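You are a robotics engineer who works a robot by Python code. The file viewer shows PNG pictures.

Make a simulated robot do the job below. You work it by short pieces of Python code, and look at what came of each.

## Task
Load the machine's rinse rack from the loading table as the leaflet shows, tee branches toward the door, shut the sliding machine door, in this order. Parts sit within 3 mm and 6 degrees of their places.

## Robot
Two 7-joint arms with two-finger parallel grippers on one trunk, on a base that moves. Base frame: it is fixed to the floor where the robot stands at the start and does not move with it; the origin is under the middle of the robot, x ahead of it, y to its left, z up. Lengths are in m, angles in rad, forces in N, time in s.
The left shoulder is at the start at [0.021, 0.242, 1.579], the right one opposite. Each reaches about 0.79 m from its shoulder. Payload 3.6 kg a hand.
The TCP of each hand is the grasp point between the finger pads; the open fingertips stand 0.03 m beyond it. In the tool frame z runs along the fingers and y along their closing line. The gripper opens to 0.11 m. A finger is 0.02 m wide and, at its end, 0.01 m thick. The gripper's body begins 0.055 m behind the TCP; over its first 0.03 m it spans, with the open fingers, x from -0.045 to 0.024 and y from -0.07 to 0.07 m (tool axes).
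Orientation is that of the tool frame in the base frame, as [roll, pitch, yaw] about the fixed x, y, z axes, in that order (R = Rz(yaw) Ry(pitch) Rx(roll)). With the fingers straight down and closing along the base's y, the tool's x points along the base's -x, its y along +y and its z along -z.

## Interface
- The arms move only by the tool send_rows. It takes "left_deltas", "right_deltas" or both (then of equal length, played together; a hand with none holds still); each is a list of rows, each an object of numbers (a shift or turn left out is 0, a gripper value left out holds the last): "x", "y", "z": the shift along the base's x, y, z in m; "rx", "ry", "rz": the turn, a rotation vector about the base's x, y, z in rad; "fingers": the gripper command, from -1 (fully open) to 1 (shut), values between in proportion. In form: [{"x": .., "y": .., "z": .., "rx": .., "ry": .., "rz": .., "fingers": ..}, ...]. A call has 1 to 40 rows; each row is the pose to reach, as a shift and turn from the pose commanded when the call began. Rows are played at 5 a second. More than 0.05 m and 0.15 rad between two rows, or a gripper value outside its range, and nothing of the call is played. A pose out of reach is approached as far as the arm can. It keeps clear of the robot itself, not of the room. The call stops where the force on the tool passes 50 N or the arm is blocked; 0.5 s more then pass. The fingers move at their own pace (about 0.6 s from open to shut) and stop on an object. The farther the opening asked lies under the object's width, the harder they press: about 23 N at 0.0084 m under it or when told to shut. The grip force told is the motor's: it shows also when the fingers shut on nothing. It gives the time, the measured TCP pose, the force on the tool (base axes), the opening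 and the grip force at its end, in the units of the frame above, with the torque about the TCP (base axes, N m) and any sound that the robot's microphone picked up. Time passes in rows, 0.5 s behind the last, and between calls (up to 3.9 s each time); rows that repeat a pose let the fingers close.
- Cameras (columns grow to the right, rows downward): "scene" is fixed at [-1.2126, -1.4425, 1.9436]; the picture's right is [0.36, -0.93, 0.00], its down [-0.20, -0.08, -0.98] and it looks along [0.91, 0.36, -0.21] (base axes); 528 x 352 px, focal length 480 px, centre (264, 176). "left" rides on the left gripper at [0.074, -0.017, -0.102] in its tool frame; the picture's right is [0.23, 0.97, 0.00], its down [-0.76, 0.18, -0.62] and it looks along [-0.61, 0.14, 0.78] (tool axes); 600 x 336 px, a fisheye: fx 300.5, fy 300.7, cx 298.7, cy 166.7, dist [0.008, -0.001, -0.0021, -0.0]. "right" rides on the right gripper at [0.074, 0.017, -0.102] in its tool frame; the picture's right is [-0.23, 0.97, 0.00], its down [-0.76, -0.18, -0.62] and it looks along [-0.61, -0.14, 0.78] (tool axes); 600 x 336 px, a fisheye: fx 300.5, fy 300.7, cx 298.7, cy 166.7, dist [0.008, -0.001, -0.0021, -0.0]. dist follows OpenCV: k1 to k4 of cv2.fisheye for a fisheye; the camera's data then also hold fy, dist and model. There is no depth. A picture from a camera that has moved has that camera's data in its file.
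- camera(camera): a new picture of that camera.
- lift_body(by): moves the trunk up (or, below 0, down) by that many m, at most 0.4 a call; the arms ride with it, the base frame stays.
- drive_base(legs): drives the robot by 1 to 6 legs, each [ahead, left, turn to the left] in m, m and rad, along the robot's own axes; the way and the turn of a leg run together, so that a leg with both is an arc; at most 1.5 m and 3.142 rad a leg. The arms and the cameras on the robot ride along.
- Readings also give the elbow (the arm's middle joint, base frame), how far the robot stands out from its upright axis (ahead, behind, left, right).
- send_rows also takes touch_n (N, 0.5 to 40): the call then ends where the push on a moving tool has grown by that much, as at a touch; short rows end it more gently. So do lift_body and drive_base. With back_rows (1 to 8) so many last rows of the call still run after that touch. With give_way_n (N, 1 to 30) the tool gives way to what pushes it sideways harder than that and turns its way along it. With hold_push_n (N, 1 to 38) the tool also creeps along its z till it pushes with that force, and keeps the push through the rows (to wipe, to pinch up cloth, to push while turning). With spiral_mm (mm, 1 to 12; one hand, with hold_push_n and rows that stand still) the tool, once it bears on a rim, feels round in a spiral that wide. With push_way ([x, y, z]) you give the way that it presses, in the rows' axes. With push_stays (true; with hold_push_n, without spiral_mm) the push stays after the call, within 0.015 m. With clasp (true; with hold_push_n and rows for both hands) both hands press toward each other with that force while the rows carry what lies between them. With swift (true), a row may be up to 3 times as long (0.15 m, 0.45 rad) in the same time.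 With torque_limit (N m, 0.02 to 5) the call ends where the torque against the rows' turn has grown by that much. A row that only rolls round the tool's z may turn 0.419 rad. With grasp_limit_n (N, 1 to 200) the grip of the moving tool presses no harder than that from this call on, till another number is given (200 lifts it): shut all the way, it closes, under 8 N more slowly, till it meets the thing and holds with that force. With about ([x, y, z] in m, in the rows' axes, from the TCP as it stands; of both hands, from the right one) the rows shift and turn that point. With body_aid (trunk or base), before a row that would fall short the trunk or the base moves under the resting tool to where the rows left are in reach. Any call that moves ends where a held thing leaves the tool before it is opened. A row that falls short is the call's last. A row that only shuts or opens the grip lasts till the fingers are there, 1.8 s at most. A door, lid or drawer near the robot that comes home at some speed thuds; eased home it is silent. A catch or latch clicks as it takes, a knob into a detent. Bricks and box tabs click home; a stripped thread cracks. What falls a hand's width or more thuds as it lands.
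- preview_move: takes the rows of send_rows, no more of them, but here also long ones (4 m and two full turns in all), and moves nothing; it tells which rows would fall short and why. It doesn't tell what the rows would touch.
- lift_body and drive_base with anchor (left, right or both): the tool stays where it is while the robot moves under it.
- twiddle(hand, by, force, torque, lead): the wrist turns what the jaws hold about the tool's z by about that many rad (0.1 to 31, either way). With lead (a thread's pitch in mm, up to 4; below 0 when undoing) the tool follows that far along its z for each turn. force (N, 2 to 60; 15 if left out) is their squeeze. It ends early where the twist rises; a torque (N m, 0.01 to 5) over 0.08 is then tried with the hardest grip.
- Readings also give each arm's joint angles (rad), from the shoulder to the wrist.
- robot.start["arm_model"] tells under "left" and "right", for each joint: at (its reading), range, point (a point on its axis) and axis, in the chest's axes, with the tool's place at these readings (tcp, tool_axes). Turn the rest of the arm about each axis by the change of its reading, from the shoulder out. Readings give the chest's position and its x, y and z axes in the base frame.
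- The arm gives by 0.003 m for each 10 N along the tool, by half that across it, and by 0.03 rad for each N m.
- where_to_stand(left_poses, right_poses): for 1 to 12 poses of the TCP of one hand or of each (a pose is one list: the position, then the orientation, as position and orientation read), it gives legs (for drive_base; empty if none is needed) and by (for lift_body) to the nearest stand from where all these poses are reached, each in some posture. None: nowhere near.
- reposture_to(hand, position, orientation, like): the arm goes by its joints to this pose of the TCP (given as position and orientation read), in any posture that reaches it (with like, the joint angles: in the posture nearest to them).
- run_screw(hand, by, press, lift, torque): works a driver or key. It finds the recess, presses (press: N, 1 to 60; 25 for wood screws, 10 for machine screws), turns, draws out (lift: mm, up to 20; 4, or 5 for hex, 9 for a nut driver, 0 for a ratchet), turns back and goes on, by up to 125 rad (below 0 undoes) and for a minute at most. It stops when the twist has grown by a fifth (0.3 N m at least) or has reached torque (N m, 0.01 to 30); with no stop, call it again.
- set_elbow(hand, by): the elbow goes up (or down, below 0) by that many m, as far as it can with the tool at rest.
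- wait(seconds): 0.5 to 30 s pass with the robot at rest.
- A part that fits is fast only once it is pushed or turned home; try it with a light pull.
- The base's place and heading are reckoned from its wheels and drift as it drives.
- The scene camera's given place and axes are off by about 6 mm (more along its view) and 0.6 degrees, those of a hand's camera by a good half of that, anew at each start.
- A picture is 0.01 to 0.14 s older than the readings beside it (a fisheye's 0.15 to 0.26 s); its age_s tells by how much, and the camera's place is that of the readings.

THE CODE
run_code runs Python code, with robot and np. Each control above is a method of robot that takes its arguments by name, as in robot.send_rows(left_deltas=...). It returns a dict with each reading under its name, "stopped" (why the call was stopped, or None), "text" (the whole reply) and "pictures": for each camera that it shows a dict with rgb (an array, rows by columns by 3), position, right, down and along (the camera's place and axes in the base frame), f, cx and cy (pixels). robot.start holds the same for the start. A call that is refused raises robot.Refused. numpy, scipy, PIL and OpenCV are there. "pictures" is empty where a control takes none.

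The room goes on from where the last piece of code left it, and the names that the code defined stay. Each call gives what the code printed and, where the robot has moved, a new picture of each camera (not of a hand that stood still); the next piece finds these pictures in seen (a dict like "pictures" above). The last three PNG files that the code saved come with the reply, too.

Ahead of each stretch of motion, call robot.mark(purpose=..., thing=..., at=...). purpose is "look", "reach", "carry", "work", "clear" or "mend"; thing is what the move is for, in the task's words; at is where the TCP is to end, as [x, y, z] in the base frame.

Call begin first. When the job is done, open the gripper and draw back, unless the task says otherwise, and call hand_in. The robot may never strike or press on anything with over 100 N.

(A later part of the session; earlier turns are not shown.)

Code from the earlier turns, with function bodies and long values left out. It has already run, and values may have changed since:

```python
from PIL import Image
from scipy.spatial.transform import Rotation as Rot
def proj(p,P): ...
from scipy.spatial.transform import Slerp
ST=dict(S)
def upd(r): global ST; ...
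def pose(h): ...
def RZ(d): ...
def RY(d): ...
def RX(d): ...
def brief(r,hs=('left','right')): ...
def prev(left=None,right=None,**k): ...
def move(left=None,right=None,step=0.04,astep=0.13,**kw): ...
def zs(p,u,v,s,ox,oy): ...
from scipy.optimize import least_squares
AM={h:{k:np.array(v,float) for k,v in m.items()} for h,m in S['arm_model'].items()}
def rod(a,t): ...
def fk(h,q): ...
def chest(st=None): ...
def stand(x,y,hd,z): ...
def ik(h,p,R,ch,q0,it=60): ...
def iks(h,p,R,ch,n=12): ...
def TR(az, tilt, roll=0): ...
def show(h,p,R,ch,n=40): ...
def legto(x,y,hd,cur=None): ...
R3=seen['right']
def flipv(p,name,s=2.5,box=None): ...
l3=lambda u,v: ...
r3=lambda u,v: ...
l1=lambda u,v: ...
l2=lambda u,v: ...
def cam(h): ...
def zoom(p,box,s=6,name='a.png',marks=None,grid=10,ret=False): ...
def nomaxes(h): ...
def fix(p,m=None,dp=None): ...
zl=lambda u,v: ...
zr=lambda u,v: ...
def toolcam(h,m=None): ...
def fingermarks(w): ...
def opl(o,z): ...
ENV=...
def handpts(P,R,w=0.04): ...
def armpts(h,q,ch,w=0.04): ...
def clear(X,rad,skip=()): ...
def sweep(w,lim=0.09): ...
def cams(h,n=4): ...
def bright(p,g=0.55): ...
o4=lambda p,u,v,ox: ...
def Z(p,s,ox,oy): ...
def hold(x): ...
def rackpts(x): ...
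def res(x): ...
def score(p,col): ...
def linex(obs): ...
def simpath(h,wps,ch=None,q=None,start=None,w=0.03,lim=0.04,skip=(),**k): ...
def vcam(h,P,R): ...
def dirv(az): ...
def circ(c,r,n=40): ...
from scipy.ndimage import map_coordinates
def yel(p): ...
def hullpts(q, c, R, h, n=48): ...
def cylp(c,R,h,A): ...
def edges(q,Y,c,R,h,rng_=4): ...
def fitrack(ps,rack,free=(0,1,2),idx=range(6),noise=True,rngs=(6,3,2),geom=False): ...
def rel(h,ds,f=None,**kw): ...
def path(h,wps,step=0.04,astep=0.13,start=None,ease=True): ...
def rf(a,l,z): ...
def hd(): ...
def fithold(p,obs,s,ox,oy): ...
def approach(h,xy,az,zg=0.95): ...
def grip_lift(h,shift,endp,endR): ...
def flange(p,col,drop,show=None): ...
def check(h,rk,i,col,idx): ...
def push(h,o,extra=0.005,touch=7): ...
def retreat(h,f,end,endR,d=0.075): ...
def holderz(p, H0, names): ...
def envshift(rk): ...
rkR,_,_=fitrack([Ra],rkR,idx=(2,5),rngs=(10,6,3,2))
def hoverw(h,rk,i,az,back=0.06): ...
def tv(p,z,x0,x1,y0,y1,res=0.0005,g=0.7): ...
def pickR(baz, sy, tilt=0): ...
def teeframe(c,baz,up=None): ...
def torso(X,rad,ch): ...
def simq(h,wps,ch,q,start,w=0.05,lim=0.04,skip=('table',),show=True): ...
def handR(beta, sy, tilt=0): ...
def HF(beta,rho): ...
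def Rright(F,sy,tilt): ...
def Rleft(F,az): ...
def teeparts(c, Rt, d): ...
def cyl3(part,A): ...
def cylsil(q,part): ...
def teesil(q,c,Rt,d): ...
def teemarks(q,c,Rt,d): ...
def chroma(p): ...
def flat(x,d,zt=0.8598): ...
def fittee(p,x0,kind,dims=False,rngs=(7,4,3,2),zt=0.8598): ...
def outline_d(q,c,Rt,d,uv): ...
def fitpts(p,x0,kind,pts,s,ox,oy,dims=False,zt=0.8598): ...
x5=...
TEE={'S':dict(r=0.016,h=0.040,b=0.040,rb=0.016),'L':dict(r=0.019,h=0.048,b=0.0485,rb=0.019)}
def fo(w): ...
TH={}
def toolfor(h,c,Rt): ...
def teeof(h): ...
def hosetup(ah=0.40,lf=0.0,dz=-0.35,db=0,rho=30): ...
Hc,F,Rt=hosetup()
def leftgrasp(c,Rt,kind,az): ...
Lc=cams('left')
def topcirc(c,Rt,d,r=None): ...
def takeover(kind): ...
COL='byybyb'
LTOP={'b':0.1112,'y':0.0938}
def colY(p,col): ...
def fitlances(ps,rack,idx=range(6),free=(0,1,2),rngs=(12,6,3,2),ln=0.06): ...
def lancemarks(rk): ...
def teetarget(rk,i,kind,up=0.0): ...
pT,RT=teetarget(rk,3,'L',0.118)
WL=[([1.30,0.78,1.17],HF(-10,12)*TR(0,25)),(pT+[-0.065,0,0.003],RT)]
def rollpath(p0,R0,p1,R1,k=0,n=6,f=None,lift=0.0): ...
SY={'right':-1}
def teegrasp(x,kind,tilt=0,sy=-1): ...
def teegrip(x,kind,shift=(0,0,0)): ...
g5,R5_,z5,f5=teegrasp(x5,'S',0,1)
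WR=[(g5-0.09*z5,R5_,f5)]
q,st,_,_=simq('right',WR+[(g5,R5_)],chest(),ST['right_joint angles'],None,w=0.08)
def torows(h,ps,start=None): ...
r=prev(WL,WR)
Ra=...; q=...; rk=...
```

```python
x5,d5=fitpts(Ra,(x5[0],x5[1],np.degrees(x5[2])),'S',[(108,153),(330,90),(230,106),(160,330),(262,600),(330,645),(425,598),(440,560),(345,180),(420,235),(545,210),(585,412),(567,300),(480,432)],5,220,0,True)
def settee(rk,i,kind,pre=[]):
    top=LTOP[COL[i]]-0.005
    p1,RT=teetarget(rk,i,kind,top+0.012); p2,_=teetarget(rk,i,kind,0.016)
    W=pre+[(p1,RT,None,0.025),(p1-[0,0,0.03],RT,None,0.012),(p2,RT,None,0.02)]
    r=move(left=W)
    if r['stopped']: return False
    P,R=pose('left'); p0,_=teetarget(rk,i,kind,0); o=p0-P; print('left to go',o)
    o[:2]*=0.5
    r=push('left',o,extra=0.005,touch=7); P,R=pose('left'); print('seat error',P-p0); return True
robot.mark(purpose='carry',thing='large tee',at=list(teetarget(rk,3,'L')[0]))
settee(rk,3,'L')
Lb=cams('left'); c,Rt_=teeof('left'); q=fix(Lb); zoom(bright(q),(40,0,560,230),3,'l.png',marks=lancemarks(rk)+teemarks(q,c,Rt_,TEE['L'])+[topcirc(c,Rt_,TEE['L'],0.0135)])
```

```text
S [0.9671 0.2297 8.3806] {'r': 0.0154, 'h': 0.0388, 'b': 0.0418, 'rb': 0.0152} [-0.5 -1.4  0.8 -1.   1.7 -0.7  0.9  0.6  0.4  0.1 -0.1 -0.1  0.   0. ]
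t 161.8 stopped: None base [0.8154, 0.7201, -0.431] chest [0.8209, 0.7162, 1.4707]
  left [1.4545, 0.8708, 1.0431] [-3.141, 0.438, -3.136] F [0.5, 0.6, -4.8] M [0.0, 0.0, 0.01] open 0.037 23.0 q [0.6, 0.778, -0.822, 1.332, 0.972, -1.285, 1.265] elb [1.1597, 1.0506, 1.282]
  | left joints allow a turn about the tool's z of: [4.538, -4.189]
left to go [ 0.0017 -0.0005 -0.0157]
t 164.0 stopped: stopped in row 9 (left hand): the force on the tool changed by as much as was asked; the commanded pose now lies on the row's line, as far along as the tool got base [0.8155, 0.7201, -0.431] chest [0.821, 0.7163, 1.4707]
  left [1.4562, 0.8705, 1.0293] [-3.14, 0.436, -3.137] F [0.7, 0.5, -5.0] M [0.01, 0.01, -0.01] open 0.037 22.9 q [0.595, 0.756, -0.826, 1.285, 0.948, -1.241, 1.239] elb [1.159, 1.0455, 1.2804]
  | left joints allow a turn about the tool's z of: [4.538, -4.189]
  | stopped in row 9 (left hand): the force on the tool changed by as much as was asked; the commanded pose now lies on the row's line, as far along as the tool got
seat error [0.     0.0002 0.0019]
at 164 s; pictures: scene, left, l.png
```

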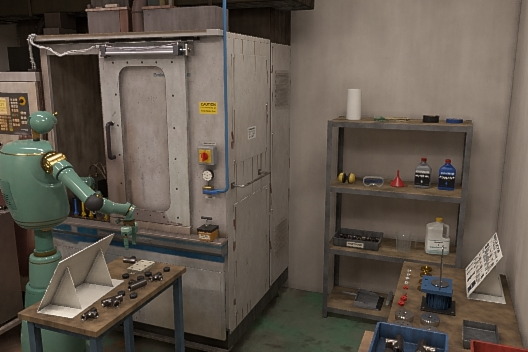

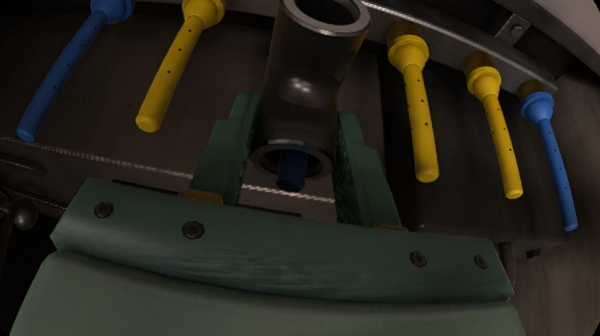

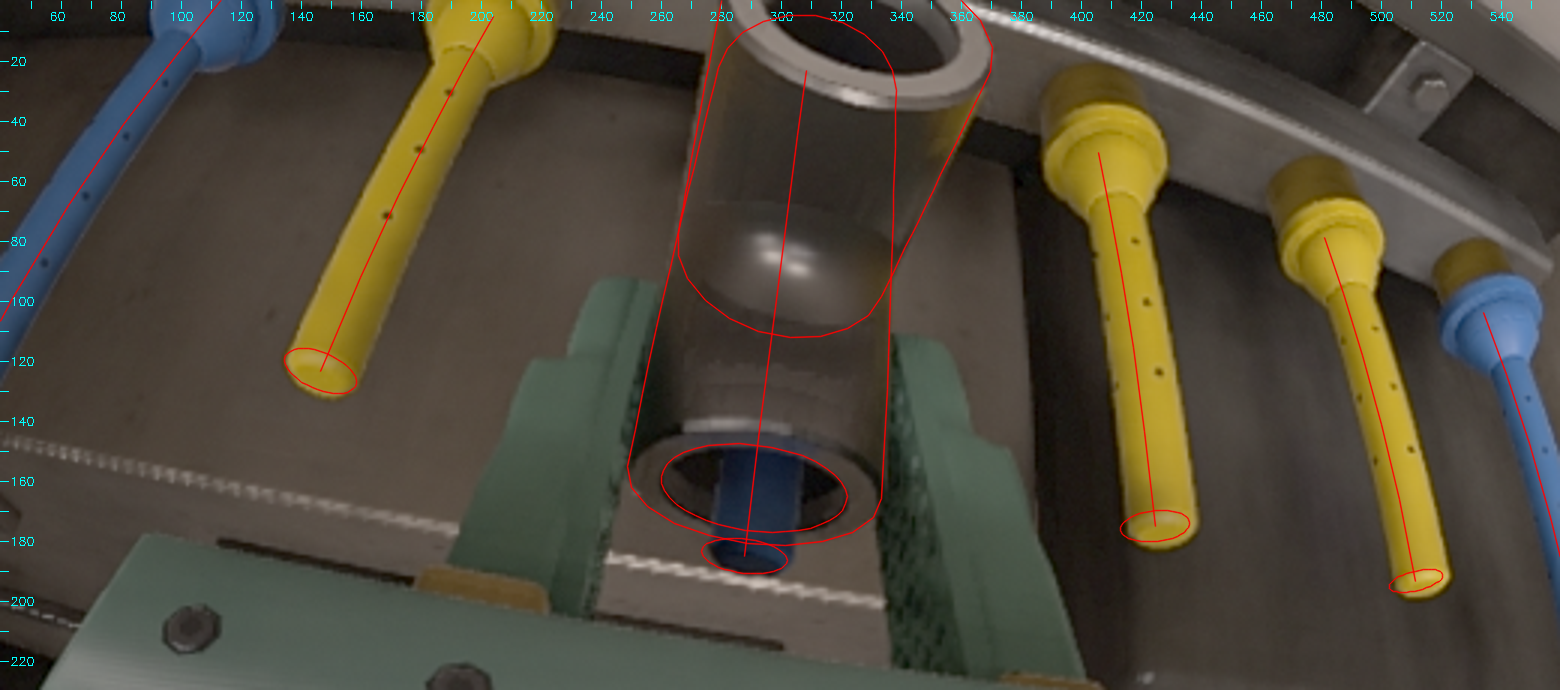

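```python
TEE['S']=dict(r=0.0155,h=0.0388,b=0.0415,rb=0.0155)
def release_left(kind,az=0):
    P,R=pose('left'); z=R.apply([0,0,1]); f=fo(2*TEE[kind]['r']+0.009)
    return [(P,R,f),(P,R,f),(P-0.06*z,R,f,0.025)]
def prehand(kind,az,d=0.075):
    Hc,F,Rt=hosetup(); g,R,a=leftgrasp(Hc,Rt,kind,az); return (g+d*a,R,fo(2*TEE[kind]['r']+0.018))
WL=release_left('L')+[([1.33,0.82,1.16],HF(-8,8)*TR(0,25),fo(0.049)),prehand('S',0)]
g5,R5_,z5,f5=teegrasp(x5,'S',0,1); WR=[(g5-0.03*z5,R5_,f5,0.025),(g5,R5_,f5,0.015)]
simq('left',WL,chest(),ST['left_joint angles'],None)
robot.mark(purpose='reach',thing='small tee',at=list(g5))
move(WL,WR)
Rb=cams('right'); q=fix(Rb); zoom(q,(150,0,450,220),3,'a.png',marks=teemarks(q,*flat(x5,TEE['S']),TEE['S']))
```

```text
left n 18 err 0.0001 q [ 0.65  0.52 -0.9   2.22  1.21 -1.75  1.87] elb [1.17 0.98 1.25] jm 3 0.27 q6max -1.29 {}
t 167.9 stopped: None base [0.8154, 0.7201, -0.431] chest [0.8203, 0.7159, 1.4707]
  left [1.1994, 0.6091, 1.2247] [-2.577, 0.371, 2.941] F [0.2, -0.7, 0.7] M [-0.02, -0.02, -0.02] open 0.0493 0.0 q [0.654, 0.567, -0.89, 2.217, 1.223, -1.693, 1.833] elb [1.1624, 0.9857, 1.2593]
  right [0.9798, 0.2309, 0.8933] [-3.141, -0.003, 1.721] F [-0.8, -1.2, -0.4] M [0.02, 0.03, 0.02] open 0.0787 0.0 q [0.34, 0.745, -0.88, 1.22, 1.21, -1.218, 1.679] elb [0.7436, 0.2707, 1.2397]
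  | left joints allow a turn about the tool's z of: [5.934, -1.396]
  | right joints allow a turn about the tool's z of: [1.396, -4.712]
at 168 s; pictures: scene, right, left, a.png
```

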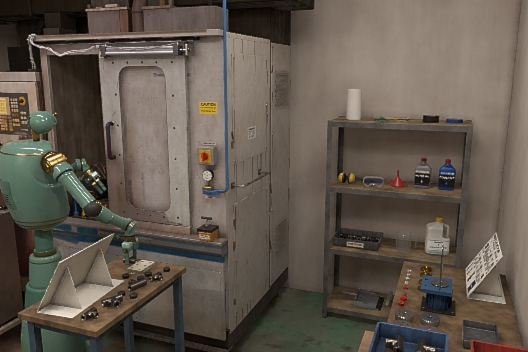

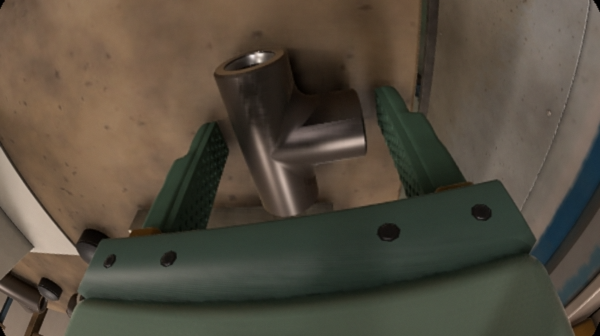

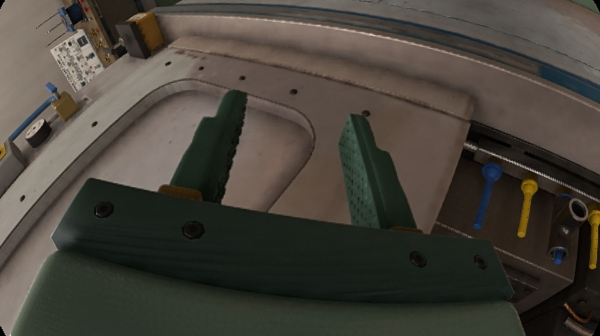

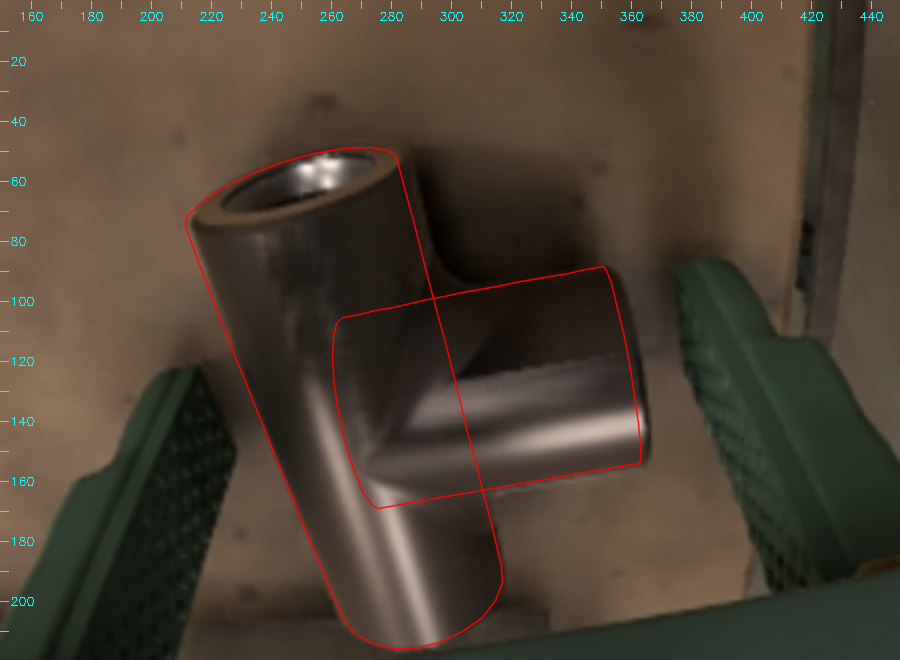

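```python
def tohand(kind,az,lift=0.09,k=0,side=(0,0,0)):
    Hc,F,Rt=hosetup(); pH,RH=toolfor('right',Hc,Rt); P,R=pose('right'); p1=P+[0,0,lift]+side
    W,roll=rollpath(p1,R,pH,RH,k,n=4); W=[(P+[0,0,0.02],R,None,0.01),(p1,R)]+W
    simq('right',W,chest(),ST['right_joint angles'],None,w=0.07); r=prev(right=W)
    if 'fall short' in r['text']: return False
    robot.mark(purpose='carry',thing='tee',at=list(pH)); r=move(right=W)
    return not r['stopped']
def leftin(kind,az):
    c,Rt_=teeof('right'); g,R,a=leftgrasp(c,Rt_,kind,az); f=fo(2*TEE[kind]['r']+0.018)
    robot.mark(purpose='reach',thing='tee',at=list(g)); r=move(left=[(g+0.04*a,R,f,0.03),(g,R,f,0.018)])
    return teeview(teeof('right'),kind)
def teeview(cr,kind,hs=('left','right')):
    A=[];ps=[]
    for h in hs:
        p=cams(h,2);q=fix(p); d=TEE[kind]; ps.append(p); A.append(zoom(bright(q,0.75),(200,0,420,230),3,marks=teemarks(q,*cr,d)+[topcirc(*cr,d,d['r']-0.005)],ret=True))
    Image.fromarray(np.hstack(A)).save('a.png'); return ps
if teegrip(x5,'S',(0.001,0,0)) and tohand('S',0): leftin('S',0)
```

```text
t 169.0 stopped: None base [0.8154, 0.7201, -0.431] chest [0.8201, 0.7163, 1.4707]
  right [0.9807, 0.2297, 0.8939] [-3.141, -0.003, 1.719] F [-2.3, 0.6, 1.2] M [0.03, 0.03, 0.05] open 0.0577 22.6 q [0.346, 0.74, -0.88, 1.211, 1.21, -1.222, 1.677] elb [0.7448, 0.2714, 1.2435]
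  | right joints allow a turn about the tool's z of: [1.396, -4.712]
tee in hand [ 0.002  -0.013   0.0186]
right n 31 err 0.0003 q [ 0.38  0.45 -0.69  1.72  1.8  -1.26 -0.7 ] elb [0.81 0.34 1.21] jm 3 0.73 q6max -1.22 {}
every row is in reach
t 175.5 stopped: None base [0.8154, 0.7201, -0.431] chest [0.8206, 0.7161, 1.471]
  right [1.1599, 0.545, 1.1302] [3.135, 1.051, -2.007] F [0.7, -0.1, -3.4] M [-0.05, 0.03, -0.01] open 0.0574 22.9 q [0.401, 0.426, -0.721, 1.688, 1.78, -1.244, -0.7] elb [0.8094, 0.3327, 1.2086]
  | right joints allow a turn about the tool's z of: [4.538, -2.269]
t 177.0 stopped: None base [0.8154, 0.7201, -0.431] chest [0.8205, 0.716, 1.471]
  left [1.1833, 0.5743, 1.1582] [-2.584, 0.377, 2.938] F [-0.3, -0.4, 0.4] M [-0.02, -0.01, 0.02] open 0.0493 0.1 q [0.546, 0.452, -0.981, 2.068, 0.967, -1.545, 1.735] elb [1.1368, 0.9631, 1.2277]
  | left joints allow a turn about the tool's z of: [6.109, -1.745]
at 177 s; pictures: scene, right, left, a.png
```

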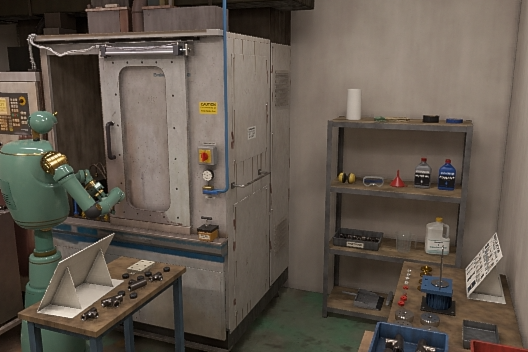

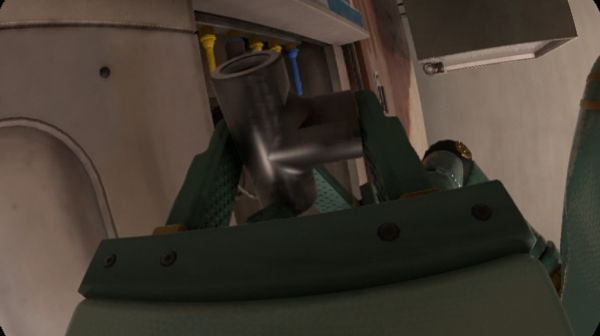

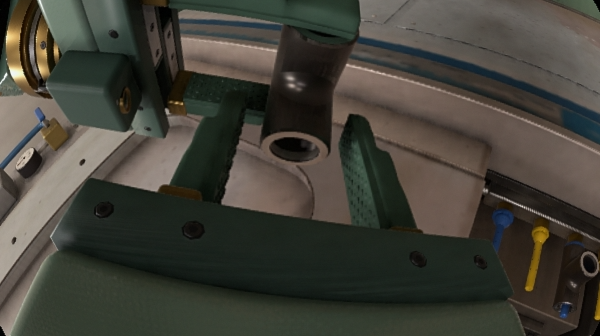

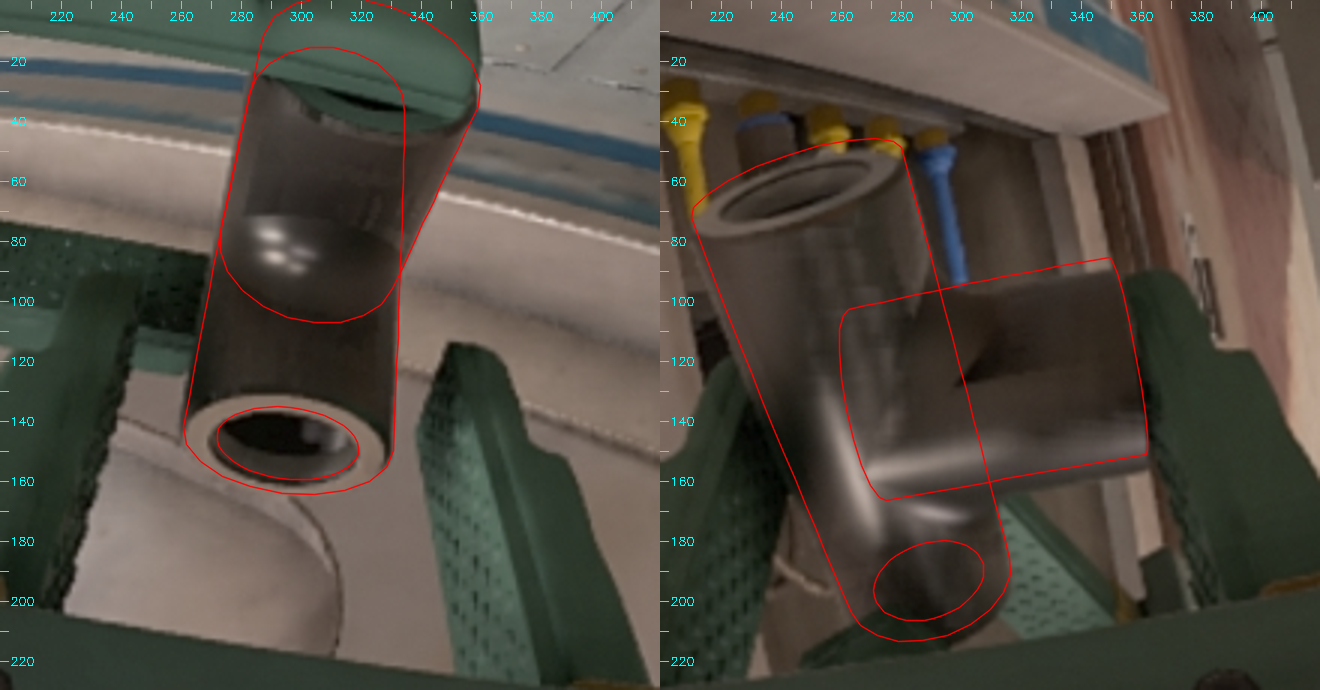

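```python
def letgo_right(kind):
    P,R=pose('right'); z=R.apply([0,0,1]); f=fo(TEE[kind]['b']+TEE[kind]['r']+0.02)
    robot.mark(purpose='clear',thing='tee',at=list(P-0.07*z))
    return [(P,R,f),(P,R,f),(P-0.07*z,R,f,0.03)]
def carryw(rk,i,kind,back=0.065):
    pT,RT=teetarget(rk,i,kind,LTOP[COL[i]]+0.01); P,R=pose('left'); az=np.degrees(np.arctan2(*(-RT.apply([1,0,0]))[1::-1]))
    pre=pT-back*dirv(az); mid=np.array([min(1.30,pre[0]-0.06),(P[1]+pre[1])/2 if P[1]>0.76 else max(0.78,(P[1]+pre[1])/2),max(pre[2],P[2])+0.015])
    return [(mid,Slerp([0,1],Rot.concatenate([R,RT]))(0.6)),(pre,RT)]
def lookrack(rk,i,kind):
    p=cams('left'); rk=fitlances([p],rk,idx=[j for j in range(6) if j!=i and j not in DONE]); c,Rt_=teeof('left'); q=fix(p); d=TEE[kind]
    zoom(bright(q),(40,0,560,230),2,'l.png',marks=lancemarks(rk)+teemarks(q,c,Rt_,d)+[topcirc(c,Rt_,d,d['r']-0.0045)]); return rk
DONE={3}
if takeover('S'):
    move(right=letgo_right('S'))
    teeview(teeof('left'),'S')
    WL=carryw(rk,4,'S'); WR=[([1.0,0.27,1.13],TR(5,-5),fo(0.079))]
    simq('left',WL,chest(),ST['left_joint angles'],None);simq('right',WR,chest(),ST['right_joint angles'],None,w=0.08); r=prev(WL,WR)
    if 'fall short' not in r['text']:
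        robot.mark(purpose='carry',thing='small tee',at=list(teetarget(rk,4,'S')[0]))
        move(WL,WR); rk=lookrack(rk,4,'S')
```

```text
t 178.1 stopped: None base [0.8154, 0.7201, -0.431] chest [0.8205, 0.716, 1.471]
  left [1.1838, 0.5749, 1.1592] [-2.583, 0.377, 2.935] F [-0.1, 1.3, -0.6] M [0.1, -0.04, 0.01] open 0.0311 23.3 q [0.548, 0.454, -0.981, 2.07, 0.97, -1.55, 1.737] elb [1.1368, 0.9631, 1.2277]
  | left joints allow a turn about the tool's z of: [6.109, -1.745]
lateral 0.0015652835606086797
[ 0.0158 -0.0003  0.0424] [-175.5773    0.2997   39.45  ]
t 180.1 stopped: None base [0.8154, 0.7201, -0.431] chest [0.8205, 0.7161, 1.471]
  right [1.135, 0.4914, 1.1645] [-3.14, 1.045, -2.001] F [-0.3, -0.1, -0.3] M [0.02, -0.02, -0.01] open 0.0766 0.1 q [0.407, 0.6, -0.654, 1.806, 1.934, -1.297, -0.672] elb [0.7796, 0.2871, 1.2308]
  | right joints allow a turn about the tool's z of: [4.538, -2.443]
left n 11 err 0.0002 q [ 0.65  0.78 -0.86  1.77  1.11 -1.79  1.72] elb [1.18 1.06 1.29] jm 3 0.31 q6max -1.65 {}
right n 14 err 0.0001 q [ 0.65  1.09 -0.93  1.95  1.78 -1.93  0.84] elb [0.74 0.21 1.35] jm 3 0.46 q6max -1.28 {}
every row is in reach
t 183.3 stopped: None base [0.8154, 0.7201, -0.431] chest [0.8206, 0.7163, 1.4705]
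  left [1.3946, 0.8022, 1.1239] [-3.136, 0.44, -3.141] F [-0.3, 0.2, -3.3] M [0.0, -0.01, -0.02] open 0.0311 23.1 q [0.648, 0.801, -0.848, 1.744, 1.112, -1.724, 1.67] elb [1.1648, 1.0505, 1.2929]
  right [0.9996, 0.2685, 1.1322] [3.139, -0.082, -3.057] F [-0.7, 0.9, 1.1] M [0.01, 0.02, -0.03] open 0.0789 0.1 q [0.693, 1.075, -0.976, 1.953, 1.787, -1.937, 0.878] elb [0.7336, 0.2001, 1.3488]
  | left joints allow a turn about the tool's z of: [4.887, -2.269]
  | right joints allow a turn about the tool's z of: [2.094, -4.189]
lances [1.4613 0.9056 0.0066 0.0681 0.9297] r 0.0069 n [39 38 32  0  0 39] mad 0.6
at 183 s; pictures: scene, right, left, a.png, l.png
```

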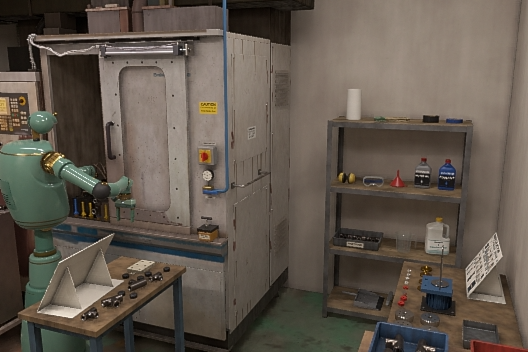

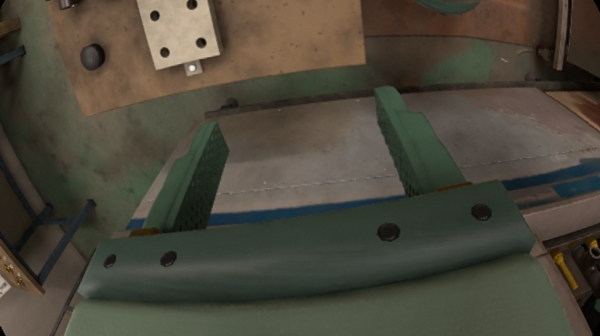

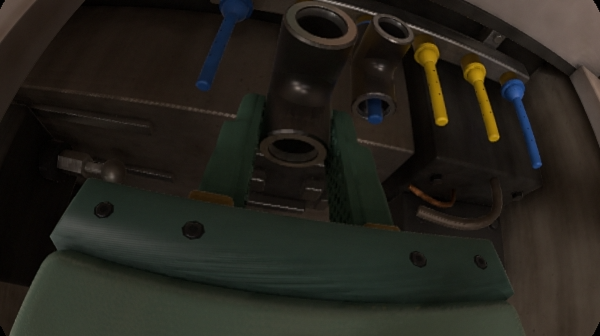

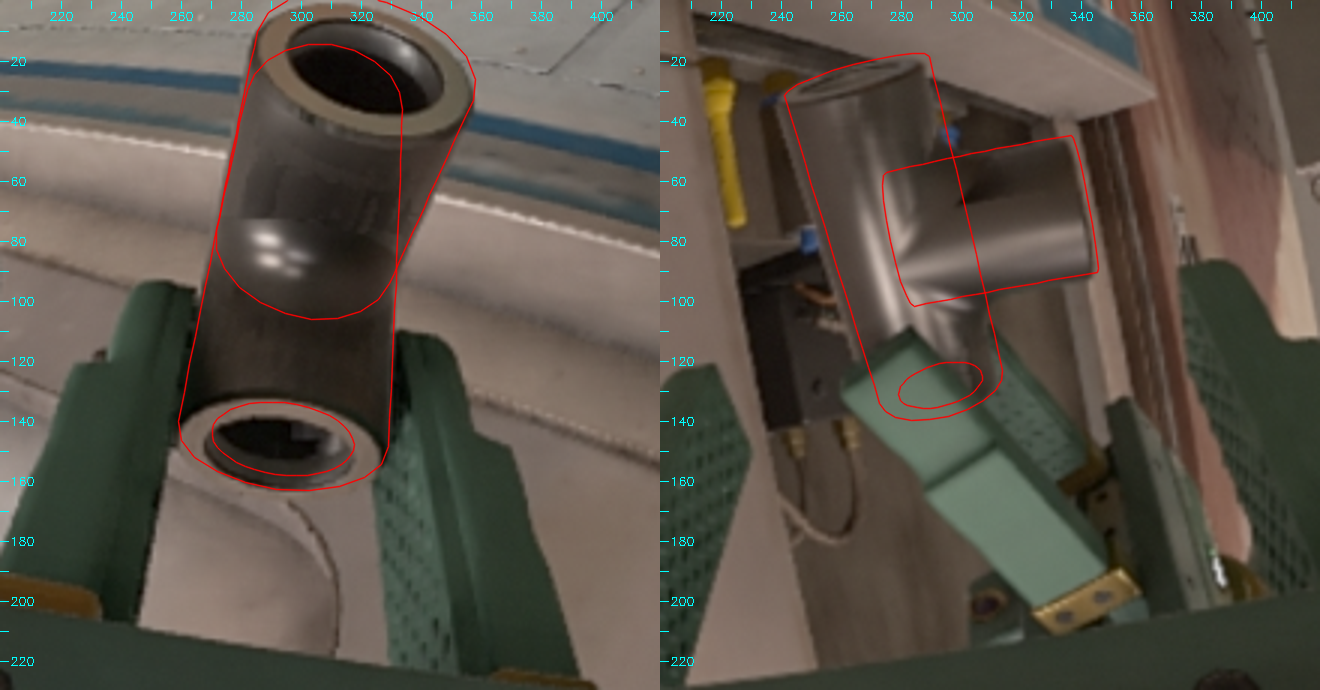

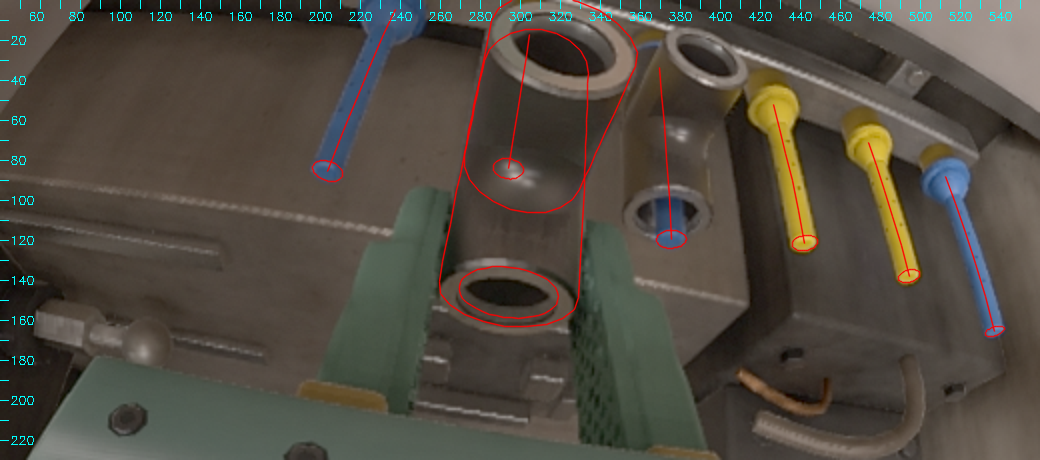

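```python
settee(rk,4,'S')
Lb=cams('left'); c,Rt_=teeof('left'); q=fix(Lb); zoom(bright(q),(100,0,500,230),3,'l.png',marks=teemarks(q,c,Rt_,TEE['S']))
```

```text
t 186.0 stopped: None base [0.8154, 0.7201, -0.431] chest [0.8207, 0.7162, 1.4705]
  left [1.4566, 0.8029, 1.0326] [-3.141, 0.442, -3.135] F [0.3, 0.1, -2.9] M [0.02, -0.02, -0.01] open 0.0311 23.0 q [0.684, 0.611, -0.88, 1.218, 0.897, -1.325, 1.339] elb [1.171, 0.9981, 1.2701]
  | left joints allow a turn about the tool's z of: [4.712, -2.793]
left to go [ 0.0015  0.0008 -0.014 ]
t 187.9 stopped: None base [0.8154, 0.7201, -0.431] chest [0.8194, 0.7159, 1.4699]
  left [1.4571, 0.8039, 1.0168] [3.14, 0.442, -3.135] F [-1.5, 0.9, 3.3] M [0.07, 0.08, 0.02] open 0.0311 23.0 q [0.679, 0.585, -0.888, 1.155, 0.866, -1.264, 1.309] elb [1.1684, 0.9874, 1.2657]
  | left joints allow a turn about the tool's z of: [4.538, -3.142]
seat error [-0.001   0.0002 -0.0018]
at 188 s; pictures: scene, left, l.png
```

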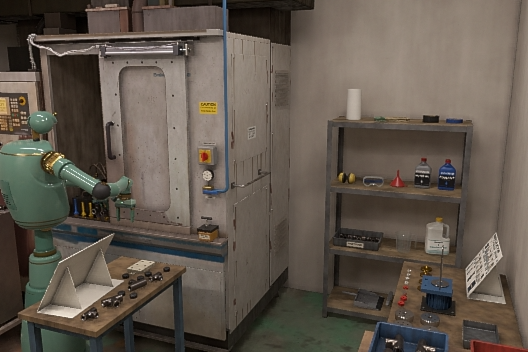

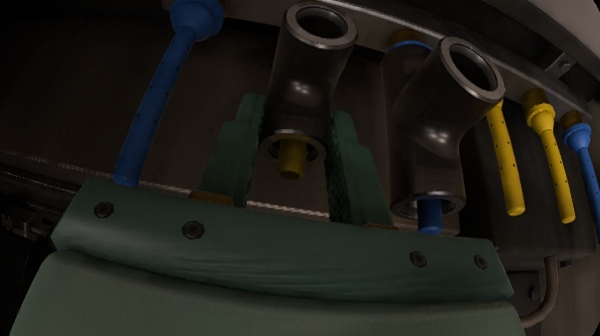

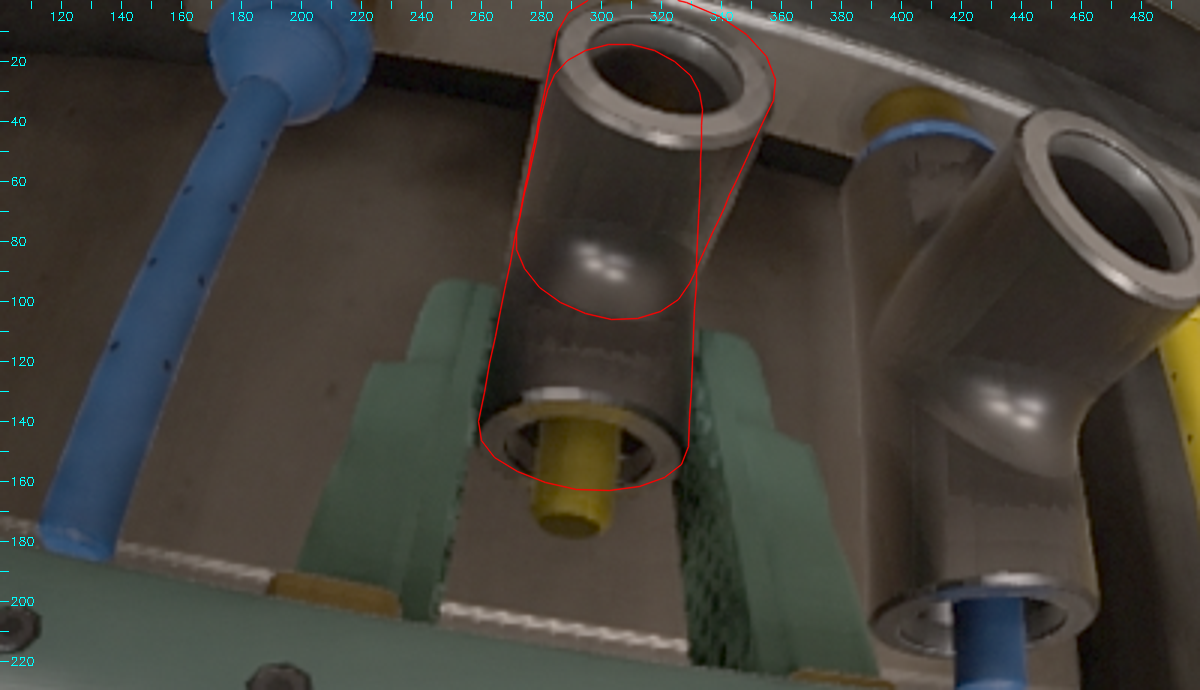

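```python
DONE={3,4}
TB={'T4':np.array([0.826,-0.036,np.radians(-97)]),'T3':np.array([0.70,-0.005,np.radians(72)]),'T2':np.array([0.51,0.0,np.radians(-117)]),'T1':np.array([0.373,0.018,np.radians(-91)])}
zoom(R3,(330,0,470,110),8,'a.png',marks=teemarks(R3,*flat(TB['T4'],TEE['S']),TEE['S'])+teemarks(R3,*flat(TB['T3'],TEE['L']),TEE['L']))
def swivel(h,q,ch):
    pts=fk(h,q)[2]@ch[1].T+ch[0]; sh,el,wr=pts[1],pts[3],pts[5]; u=(wr-sh)/np.linalg.norm(wr-sh)
    dn=np.array([0,0,-1.])+u*u[2]; dn/=np.linalg.norm(dn); o=np.cross(u,dn)*(1 if h=='left' else -1); return np.degrees(np.arctan2((el-sh)@o,(el-sh)@dn))
def scan(p,R,ch,w=0.08):
    o=[]
    for q3 in (-0.5,-0.9,-1.3,-1.7,-2.1):
        q,e,pts=ik('right',p,R,ch,[0.4-0.5*(q3+0.5),0.8,q3,1.2,1.2,-1.2,1.0])
        X,rad=armpts('right',q,ch,w); c=clear(X[:21],rad[:21])['leaf'][0]
        o.append('sw%d e%.3f c%.3f q4 %.2f q6 %.2f z%.2f'%(swivel('right',q,ch),e,c,q[3],q[5],pts[3][2]))
    print('   ',' | '.join(o))
for E in ((0.90,0.63,-25,1.40),(0.90,0.63,-10,1.40),(0.86,0.63,-15,1.42)):
    ch=stand(E[0]+0.01,*E[1:]); print(E)
    for nm,kind,tilt,sy in (('T4','S',-15,-1),('T3','L',0,1),('T3','L',-10,1)):
        g,R,z,f=teegrasp(TB[nm],kind,tilt,sy); print(' ',nm,tilt); scan(g,R,ch)
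```

```text
(0.9, 0.63, -25, 1.4)
  T4 -15
    sw99 e0.000 c0.053 q4 0.94 q6 -1.38 z1.25 | sw114 e0.000 c0.074 q4 0.94 q6 -1.24 z1.27 | sw126 e0.000 c0.092 q4 0.94 q6 -1.11 z1.29 | sw137 e0.000 c0.105 q4 0.94 q6 -1.01 z1.30 | sw148 e0.000 c0.116 q4 0.94 q6 -0.91 z1.31
  T3 0
    sw157 e0.000 c0.061 q4 1.27 q6 -0.43 z1.35 | sw164 e0.000 c0.065 q4 1.27 q6 -0.37 z1.35 | sw167 e0.000 c0.066 q4 1.27 q6 -0.34 z1.35 | sw169 e0.000 c0.067 q4 1.27 q6 -0.33 z1.35 | sw171 e0.000 c0.068 q4 1.27 q6 -0.32 z1.35
  T3 -10
    sw144 e0.000 c0.064 q4 1.25 q6 -0.76 z1.33 | sw155 e0.000 c0.072 q4 1.25 q6 -0.62 z1.34 | sw159 e0.000 c0.074 q4 1.25 q6 -0.58 z1.34 | sw162 e0.000 c0.075 q4 1.25 q6 -0.54 z1.35 | sw166 e0.000 c0.077 q4 1.25 q6 -0.50 z1.35
(0.9, 0.63, -10, 1.4)
  T4 -15
    sw143 e0.000 c0.122 q4 1.06 q6 -0.89 z1.31 | sw158 e0.000 c0.140 q4 1.06 q6 -0.74 z1.33 | sw165 e0.000 c0.146 q4 1.06 q6 -0.68 z1.33 | sw170 e0.000 c0.151 q4 1.06 q6 -0.63 z1.33 | sw176 e0.000 c0.156 q4 1.06 q6 -0.59 z1.33
  T3 0
    sw-160 e0.000 c0.075 q4 1.22 q6 0.44 z1.34 | sw-152 e0.000 c0.076 q4 1.22 q6 0.52 z1.34 | sw-142 e0.000 c0.076 q4 1.22 q6 0.62 z1.33 | sw-142 e0.000 c0.076 q4 1.21 q6 0.63 z1.33 | sw-142 e0.000 c0.076 q4 1.21 q6 0.63 z1.33
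  T3 -10
    sw-162 e0.000 c0.086 q4 1.23 q6 0.34 z1.35 | sw-163 e0.000 c0.085 q4 1.23 q6 0.33 z1.35 | sw-160 e0.000 c0.086 q4 1.23 q6 0.34 z1.34 | sw-156 e0.000 c0.086 q4 1.23 q6 0.36 z1.34 | sw-152 e0.000 c0.087 q4 1.23 q6 0.39 z1.34
(0.86, 0.63, -15, 1.42)
  T4 -15
    sw112 e0.000 c0.080 q4 0.92 q6 -1.22 z1.27 | sw129 e0.000 c0.102 q4 0.91 q6 -1.05 z1.30 | sw142 e0.000 c0.116 q4 0.91 q6 -0.93 z1.31 | sw152 e0.000 c0.126 q4 0.92 q6 -0.84 z1.32 | sw161 e0.000 c0.134 q4 0.92 q6 -0.77 z1.32
  T3 0
    sw156 e0.000 c0.063 q4 1.24 q6 -0.42 z1.35 | sw-175 e0.000 c0.075 q4 1.24 q6 0.27 z1.36 | sw-172 e0.000 c0.075 q4 1.24 q6 0.28 z1.36 | sw-169 e0.000 c0.076 q4 1.24 q6 0.30 z1.36 | sw-163 e0.000 c0.077 q4 1.24 q6 0.35 z1.35
  T3 -10
    sw160 e0.000 c0.077 q4 1.22 q6 -0.54 z1.35 | sw171 e0.000 c0.081 q4 1.22 q6 -0.42 z1.35 | sw176 e0.000 c0.083 q4 1.22 q6 -0.38 z1.36 | sw179 e0.000 c0.084 q4 1.22 q6 -0.35 z1.36 | sw-177 e0.000 c0.084 q4 1.22 q6 -0.34 z1.36
at 188 s; pictures: a.png
```

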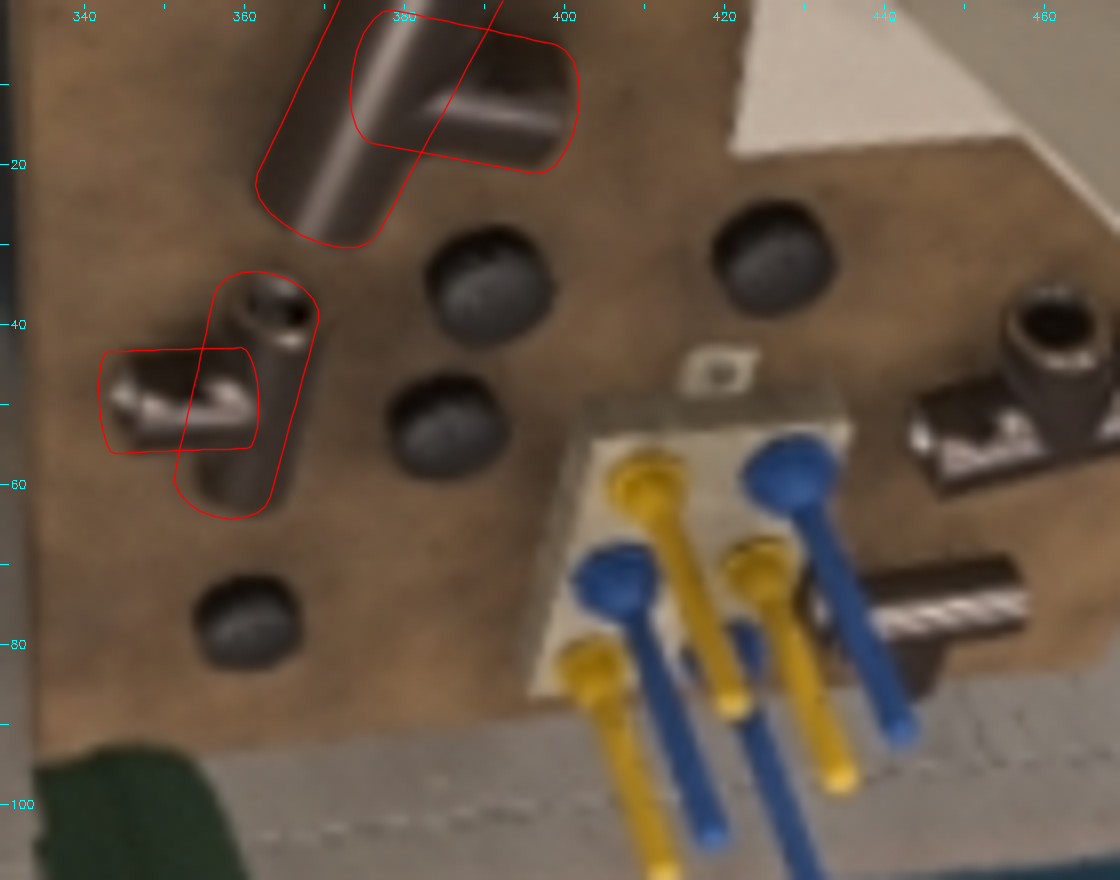

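```python
def iksw(h,p,R,ch,sw,q0=None):
    c,C=ch; pt=C.T@(np.asarray(p)-c); Rt=C.T@R.as_matrix(); lo,hi=AM[h]['range'].T
    def f(q):
        P,Rm,_,_=fk(h,q); return np.r_[pt-P,0.2*Rot.from_matrix(Rt@Rm.T).as_rotvec(),0.02*np.radians(swivel(h,q,ch)-sw)]
    hi=hi.copy();hi[5]=-0.02
    s=least_squares(f,q0 if q0 is not None else [0.4,0.8,-0.9,1.2,1.2,-1.2,1.0],bounds=(lo+0.03,hi-0.01)); return s.x,np.linalg.norm(s.fun)
def scan(p,R,ch,w=0.08,sws=(50,75,100,125,150)):
    o=[];q=None
    for sw in sws:
        q,e=iksw('right',p,R,ch,sw,q); X,rad=armpts('right',q,ch,w); c=clear(X[:21],rad[:21])['leaf'][0]
        o.append('%d: e%.3f c%.3f q6 %.2f z%.2f'%(sw,e,c,q[5],(fk('right',q)[2][3]@ch[1].T+ch[0])[2]))
    print('    q4 %.2f'%q[3],' | '.join(o),'hand',clear(X[21:],rad[21:])['leaf'][0])
for E,items in (((0.90,0.63,-20,1.40),(('T4','S',-15,-1),('T3','L',0,1),('T3','L',-10,1))),((0.93,0.62,-10,1.40),(('T4','S',-10,-1),('T3','L',-10,1))),((0.62,0.62,-10,1.42),(('T2','L',0,-1),('T1','S',0,-1))),((0.48,0.62,-5,1.44),(('T2','L',0,-1),('T1','S',0,-1)))):
    ch=stand(E[0]+0.01,*E[1:]); print(E)
    for nm,kind,tilt,sy in items:
        g,R,z,f=teegrasp(TB[nm],kind,tilt,sy); print(' ',nm,tilt); scan(g,R,ch)
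```

```text
(0.9, 0.63, -20, 1.4)
  T4 -15
    q4 1.00 50: e0.000 c-0.002 q6 -1.79 z1.17 | 75: e0.000 c0.017 q6 -1.61 z1.21 | 100: e0.000 c0.054 q6 -1.38 z1.25 | 125: e0.000 c0.093 q6 -1.12 z1.29 | 150: e0.000 c0.124 q6 -0.86 z1.31 hand 0.198
  T3 0
    q4 1.24 50: e0.000 c-0.033 q6 -1.68 z1.15 | 75: e0.000 c-0.023 q6 -1.43 z1.20 | 100: e0.000 c0.004 q6 -1.14 z1.25 | 125: e0.000 c0.033 q6 -0.82 z1.30 | 150: e0.006 c0.045 q6 -0.70 z1.32 hand 0.079
  T3 -10
    q4 1.26 50: e0.000 c-0.043 q6 -1.80 z1.15 | 75: e0.000 c-0.023 q6 -1.58 z1.20 | 100: e0.000 c0.012 q6 -1.30 z1.25 | 125: e0.000 c0.044 q6 -0.99 z1.30 | 150: e0.000 c0.069 q6 -0.68 z1.34 hand 0.077
(0.93, 0.62, -10, 1.4)
  T4 -10
    q4 1.12 50: e0.000 c0.010 q6 -1.73 z1.16 | 75: e0.000 c0.013 q6 -1.53 z1.20 | 100: e0.000 c0.051 q6 -1.28 z1.25 | 125: e0.000 c0.093 q6 -1.00 z1.30 | 150: e0.000 c0.127 q6 -0.71 z1.33 hand 0.197
  T3 -10
    q4 1.29 50: e0.078 c0.083 q6 -0.25 z1.35 | 75: e0.086 c0.083 q6 -0.24 z1.35 | 100: e0.095 c0.083 q6 -0.23 z1.35 | 125: e0.103 c0.083 q6 -0.22 z1.35 | 150: e0.112 c0.083 q6 -0.21 z1.35 hand 0.073
(0.62, 0.62, -10, 1.42)
  T2 0
    q4 1.20 50: e0.000 c-0.039 q6 -1.61 z1.17 | 75: e0.000 c-0.016 q6 -1.37 z1.21 | 100: e0.000 c0.016 q6 -1.10 z1.26 | 125: e0.000 c0.044 q6 -0.80 z1.31 | 150: e0.001 c0.066 q6 -0.50 z1.34 hand 0.092
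  T1 0
    q4 0.96 50: e0.000 c-0.042 q6 -1.54 z1.18 | 75: e0.000 c-0.027 q6 -1.34 z1.22 | 100: e0.000 c-0.007 q6 -1.10 z1.26 | 125: e0.000 c0.015 q6 -0.84 z1.30 | 150: e0.008 c0.019 q6 -0.79 z1.30 hand 0.049
(0.48, 0.62, -5, 1.44)
  T2 0
    q4 1.19 50: e0.000 c-0.033 q6 -1.55 z1.18 | 75: e0.000 c-0.003 q6 -1.32 z1.22 | 100: e0.000 c0.031 q6 -1.05 z1.27 | 125: e0.000 c0.058 q6 -0.76 z1.31 | 150: e0.000 c0.074 q6 -0.47 z1.34 hand 0.091
  T1 0
    q4 1.28 50: e0.081 c0.053 q6 -0.16 z1.36 | 75: e0.090 c0.053 q6 -0.15 z1.36 | 100: e0.098 c0.053 q6 -0.14 z1.36 | 125: e0.107 c0.052 q6 -0.13 z1.36 | 150: e0.116 c0.052 q6 -0.12 z1.36 hand 0.042
at 188 s; pictures: none, as the robot has not moved
```

```python
def travelL(kind,az=0):
    p,R,f=prehand(kind,az,0.10); return (p-0.02*dirv(hd()),R,f)
WL=release_left('S')+[([1.33,0.79,1.16],HF(-8,8)*TR(0,25),fo(0.049)),travelL('S')]
WR=[(rf(0.35,-0.33,1.21),TR(hd()+80,0),fo(0.079))]
simq('left',WL,chest(),ST['left_joint angles'],None);simq('right',WR,chest(),ST['right_joint angles'],None,w=0.08); r=prev(WL,WR)
if 'fall short' not in r['text']:
    robot.mark(purpose='clear',thing='small tee',at=list(WL[-1][0]))
    move(WL,WR)
    ENV['leg1']=(np.array([0.29,0.27,0]),np.array([0.35,0.33,0.8]));ENV['leg2']=(np.array([0.29,-0.08,0]),np.array([0.35,-0.02,0.8]));ENV['leg3']=(np.array([0.96,0.27,0]),np.array([1.02,0.33,0.8]));ENV['leg4']=(np.array([0.96,-0.08,0]),np.array([1.02,-0.02,0.8]))
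    OUT=[(0.22,0.73,-20),(-0.08,0.36,0),(-0.07,-0.16,30),(0.22,-0.45,70),(0.52,-0.41,90)]
    legs=sweep(OUT,0.1); print(np.round(legs,2))
```

```text
left n 17 err 0.0001 q [ 0.66  0.56 -0.86  2.33  1.3  -1.84  1.95] elb [1.17 0.99 1.26] jm 3 0.18 q6max -1.31 {}
right n 9 err 0.0002 q [ 0.73  1.21 -0.84  2.12  1.97 -2.    0.06] elb [0.72 0.2  1.39] jm 3 0.39 q6max -1.92 {}
every row is in reach
t 192.0 stopped: None base [0.8154, 0.7201, -0.431] chest [0.8197, 0.7156, 1.4698]
  left [1.1861, 0.6284, 1.2438] [-2.578, 0.375, 2.938] F [1.1, -0.6, -0.3] M [-0.02, 0.01, 0.0] open 0.0491 0.1 q [0.654, 0.611, -0.862, 2.325, 1.286, -1.768, 1.909] elb [1.1689, 0.9996, 1.2667]
  right [0.9975, 0.2737, 1.2093] [-3.139, -0.008, -2.181] F [-0.2, 0.0, -0.5] M [-0.03, 0.01, 0.0] open 0.0789 0.0 q [0.778, 1.168, -0.88, 2.122, 1.976, -2.051, 0.131] elb [0.7251, 0.1884, 1.379]
  | left joints allow a turn about the tool's z of: [5.934, -1.222]
  | right joints allow a turn about the tool's z of: [2.967, -3.491]
{'L:handle': (0.072, 33), 'R:leaf': (0.049, 25), 'B:leg1': (0.037, 0), 'B:leg2': (0.057, 0)}
[[-0.55 -0.22  0.08]
 [-0.23 -0.42  0.35]
 [-0.13 -0.51  0.52]
 [-0.04 -0.42  0.7 ]
 [ 0.09 -0.29  0.35]]
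at 192 s; pictures: scene, right, left
```

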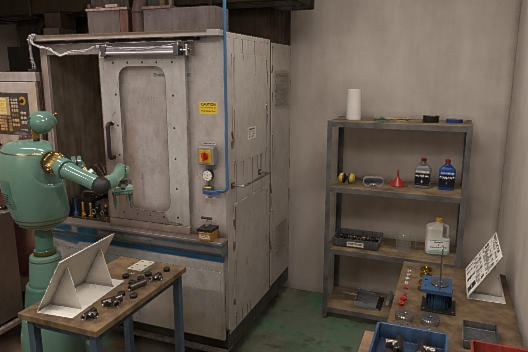

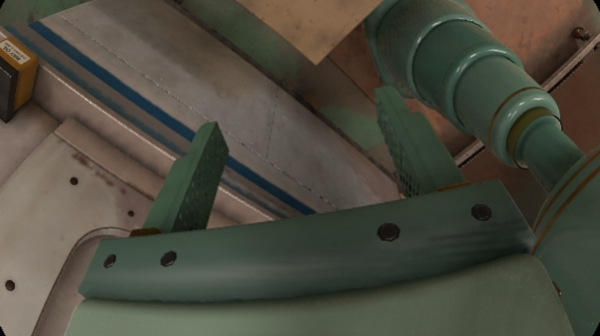

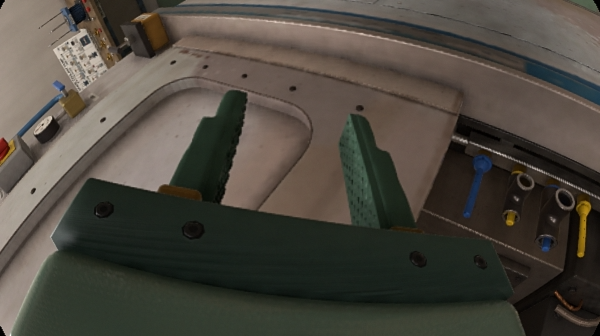

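```python
OUT=[(0.20,0.75,-20),(-0.09,0.36,5),(-0.07,-0.18,35),(0.22,-0.46,70),(0.52,-0.41,90)]
legs=sweep(OUT,0.1)
robot.mark(purpose='reach',thing='small tee',at=[0.826,-0.049,0.893])
r=upd(robot.drive_base(legs=legs)); brief(r)
Ra=cams('right');La=cams('left'); q=fix(Ra)
zoom(q,(200,0,480,170),5,'a.png',marks=teemarks(q,*flat(TB['T4'],TEE['S']),TEE['S'])+teemarks(q,*flat(TB['T3'],TEE['L']),TEE['L']))
```

```text
{'L:handle': (0.072, 33), 'R:leaf': (0.05, 25), 'B:leg1': (0.059, 0), 'B:leg2': (0.063, 0)}
t 209.4 stopped: None base [0.5462, -0.3682, 1.612] chest [0.5454, -0.3618, 1.4685]
  left [0.4566, 0.0047, 1.2406] [-2.578, 0.377, -1.295] F [0.6, 0.8, -0.1] M [0.0, 0.02, -0.03] open 0.0491 0.0 q [0.653, 0.611, -0.864, 2.327, 1.286, -1.77, 1.911] elb [0.1331, -0.1826, 1.2657]
  right [0.8579, -0.0031, 1.2065] [-3.14, -0.004, -0.136] F [1.5, -0.2, 0.1] M [0.03, 0.0, -0.07] open 0.0789 0.0 q [0.775, 1.173, -0.876, 2.124, 1.974, -2.042, 0.124] elb [1.0586, -0.2088, 1.3801]
at 209 s; pictures: scene, right, left, a.png
```

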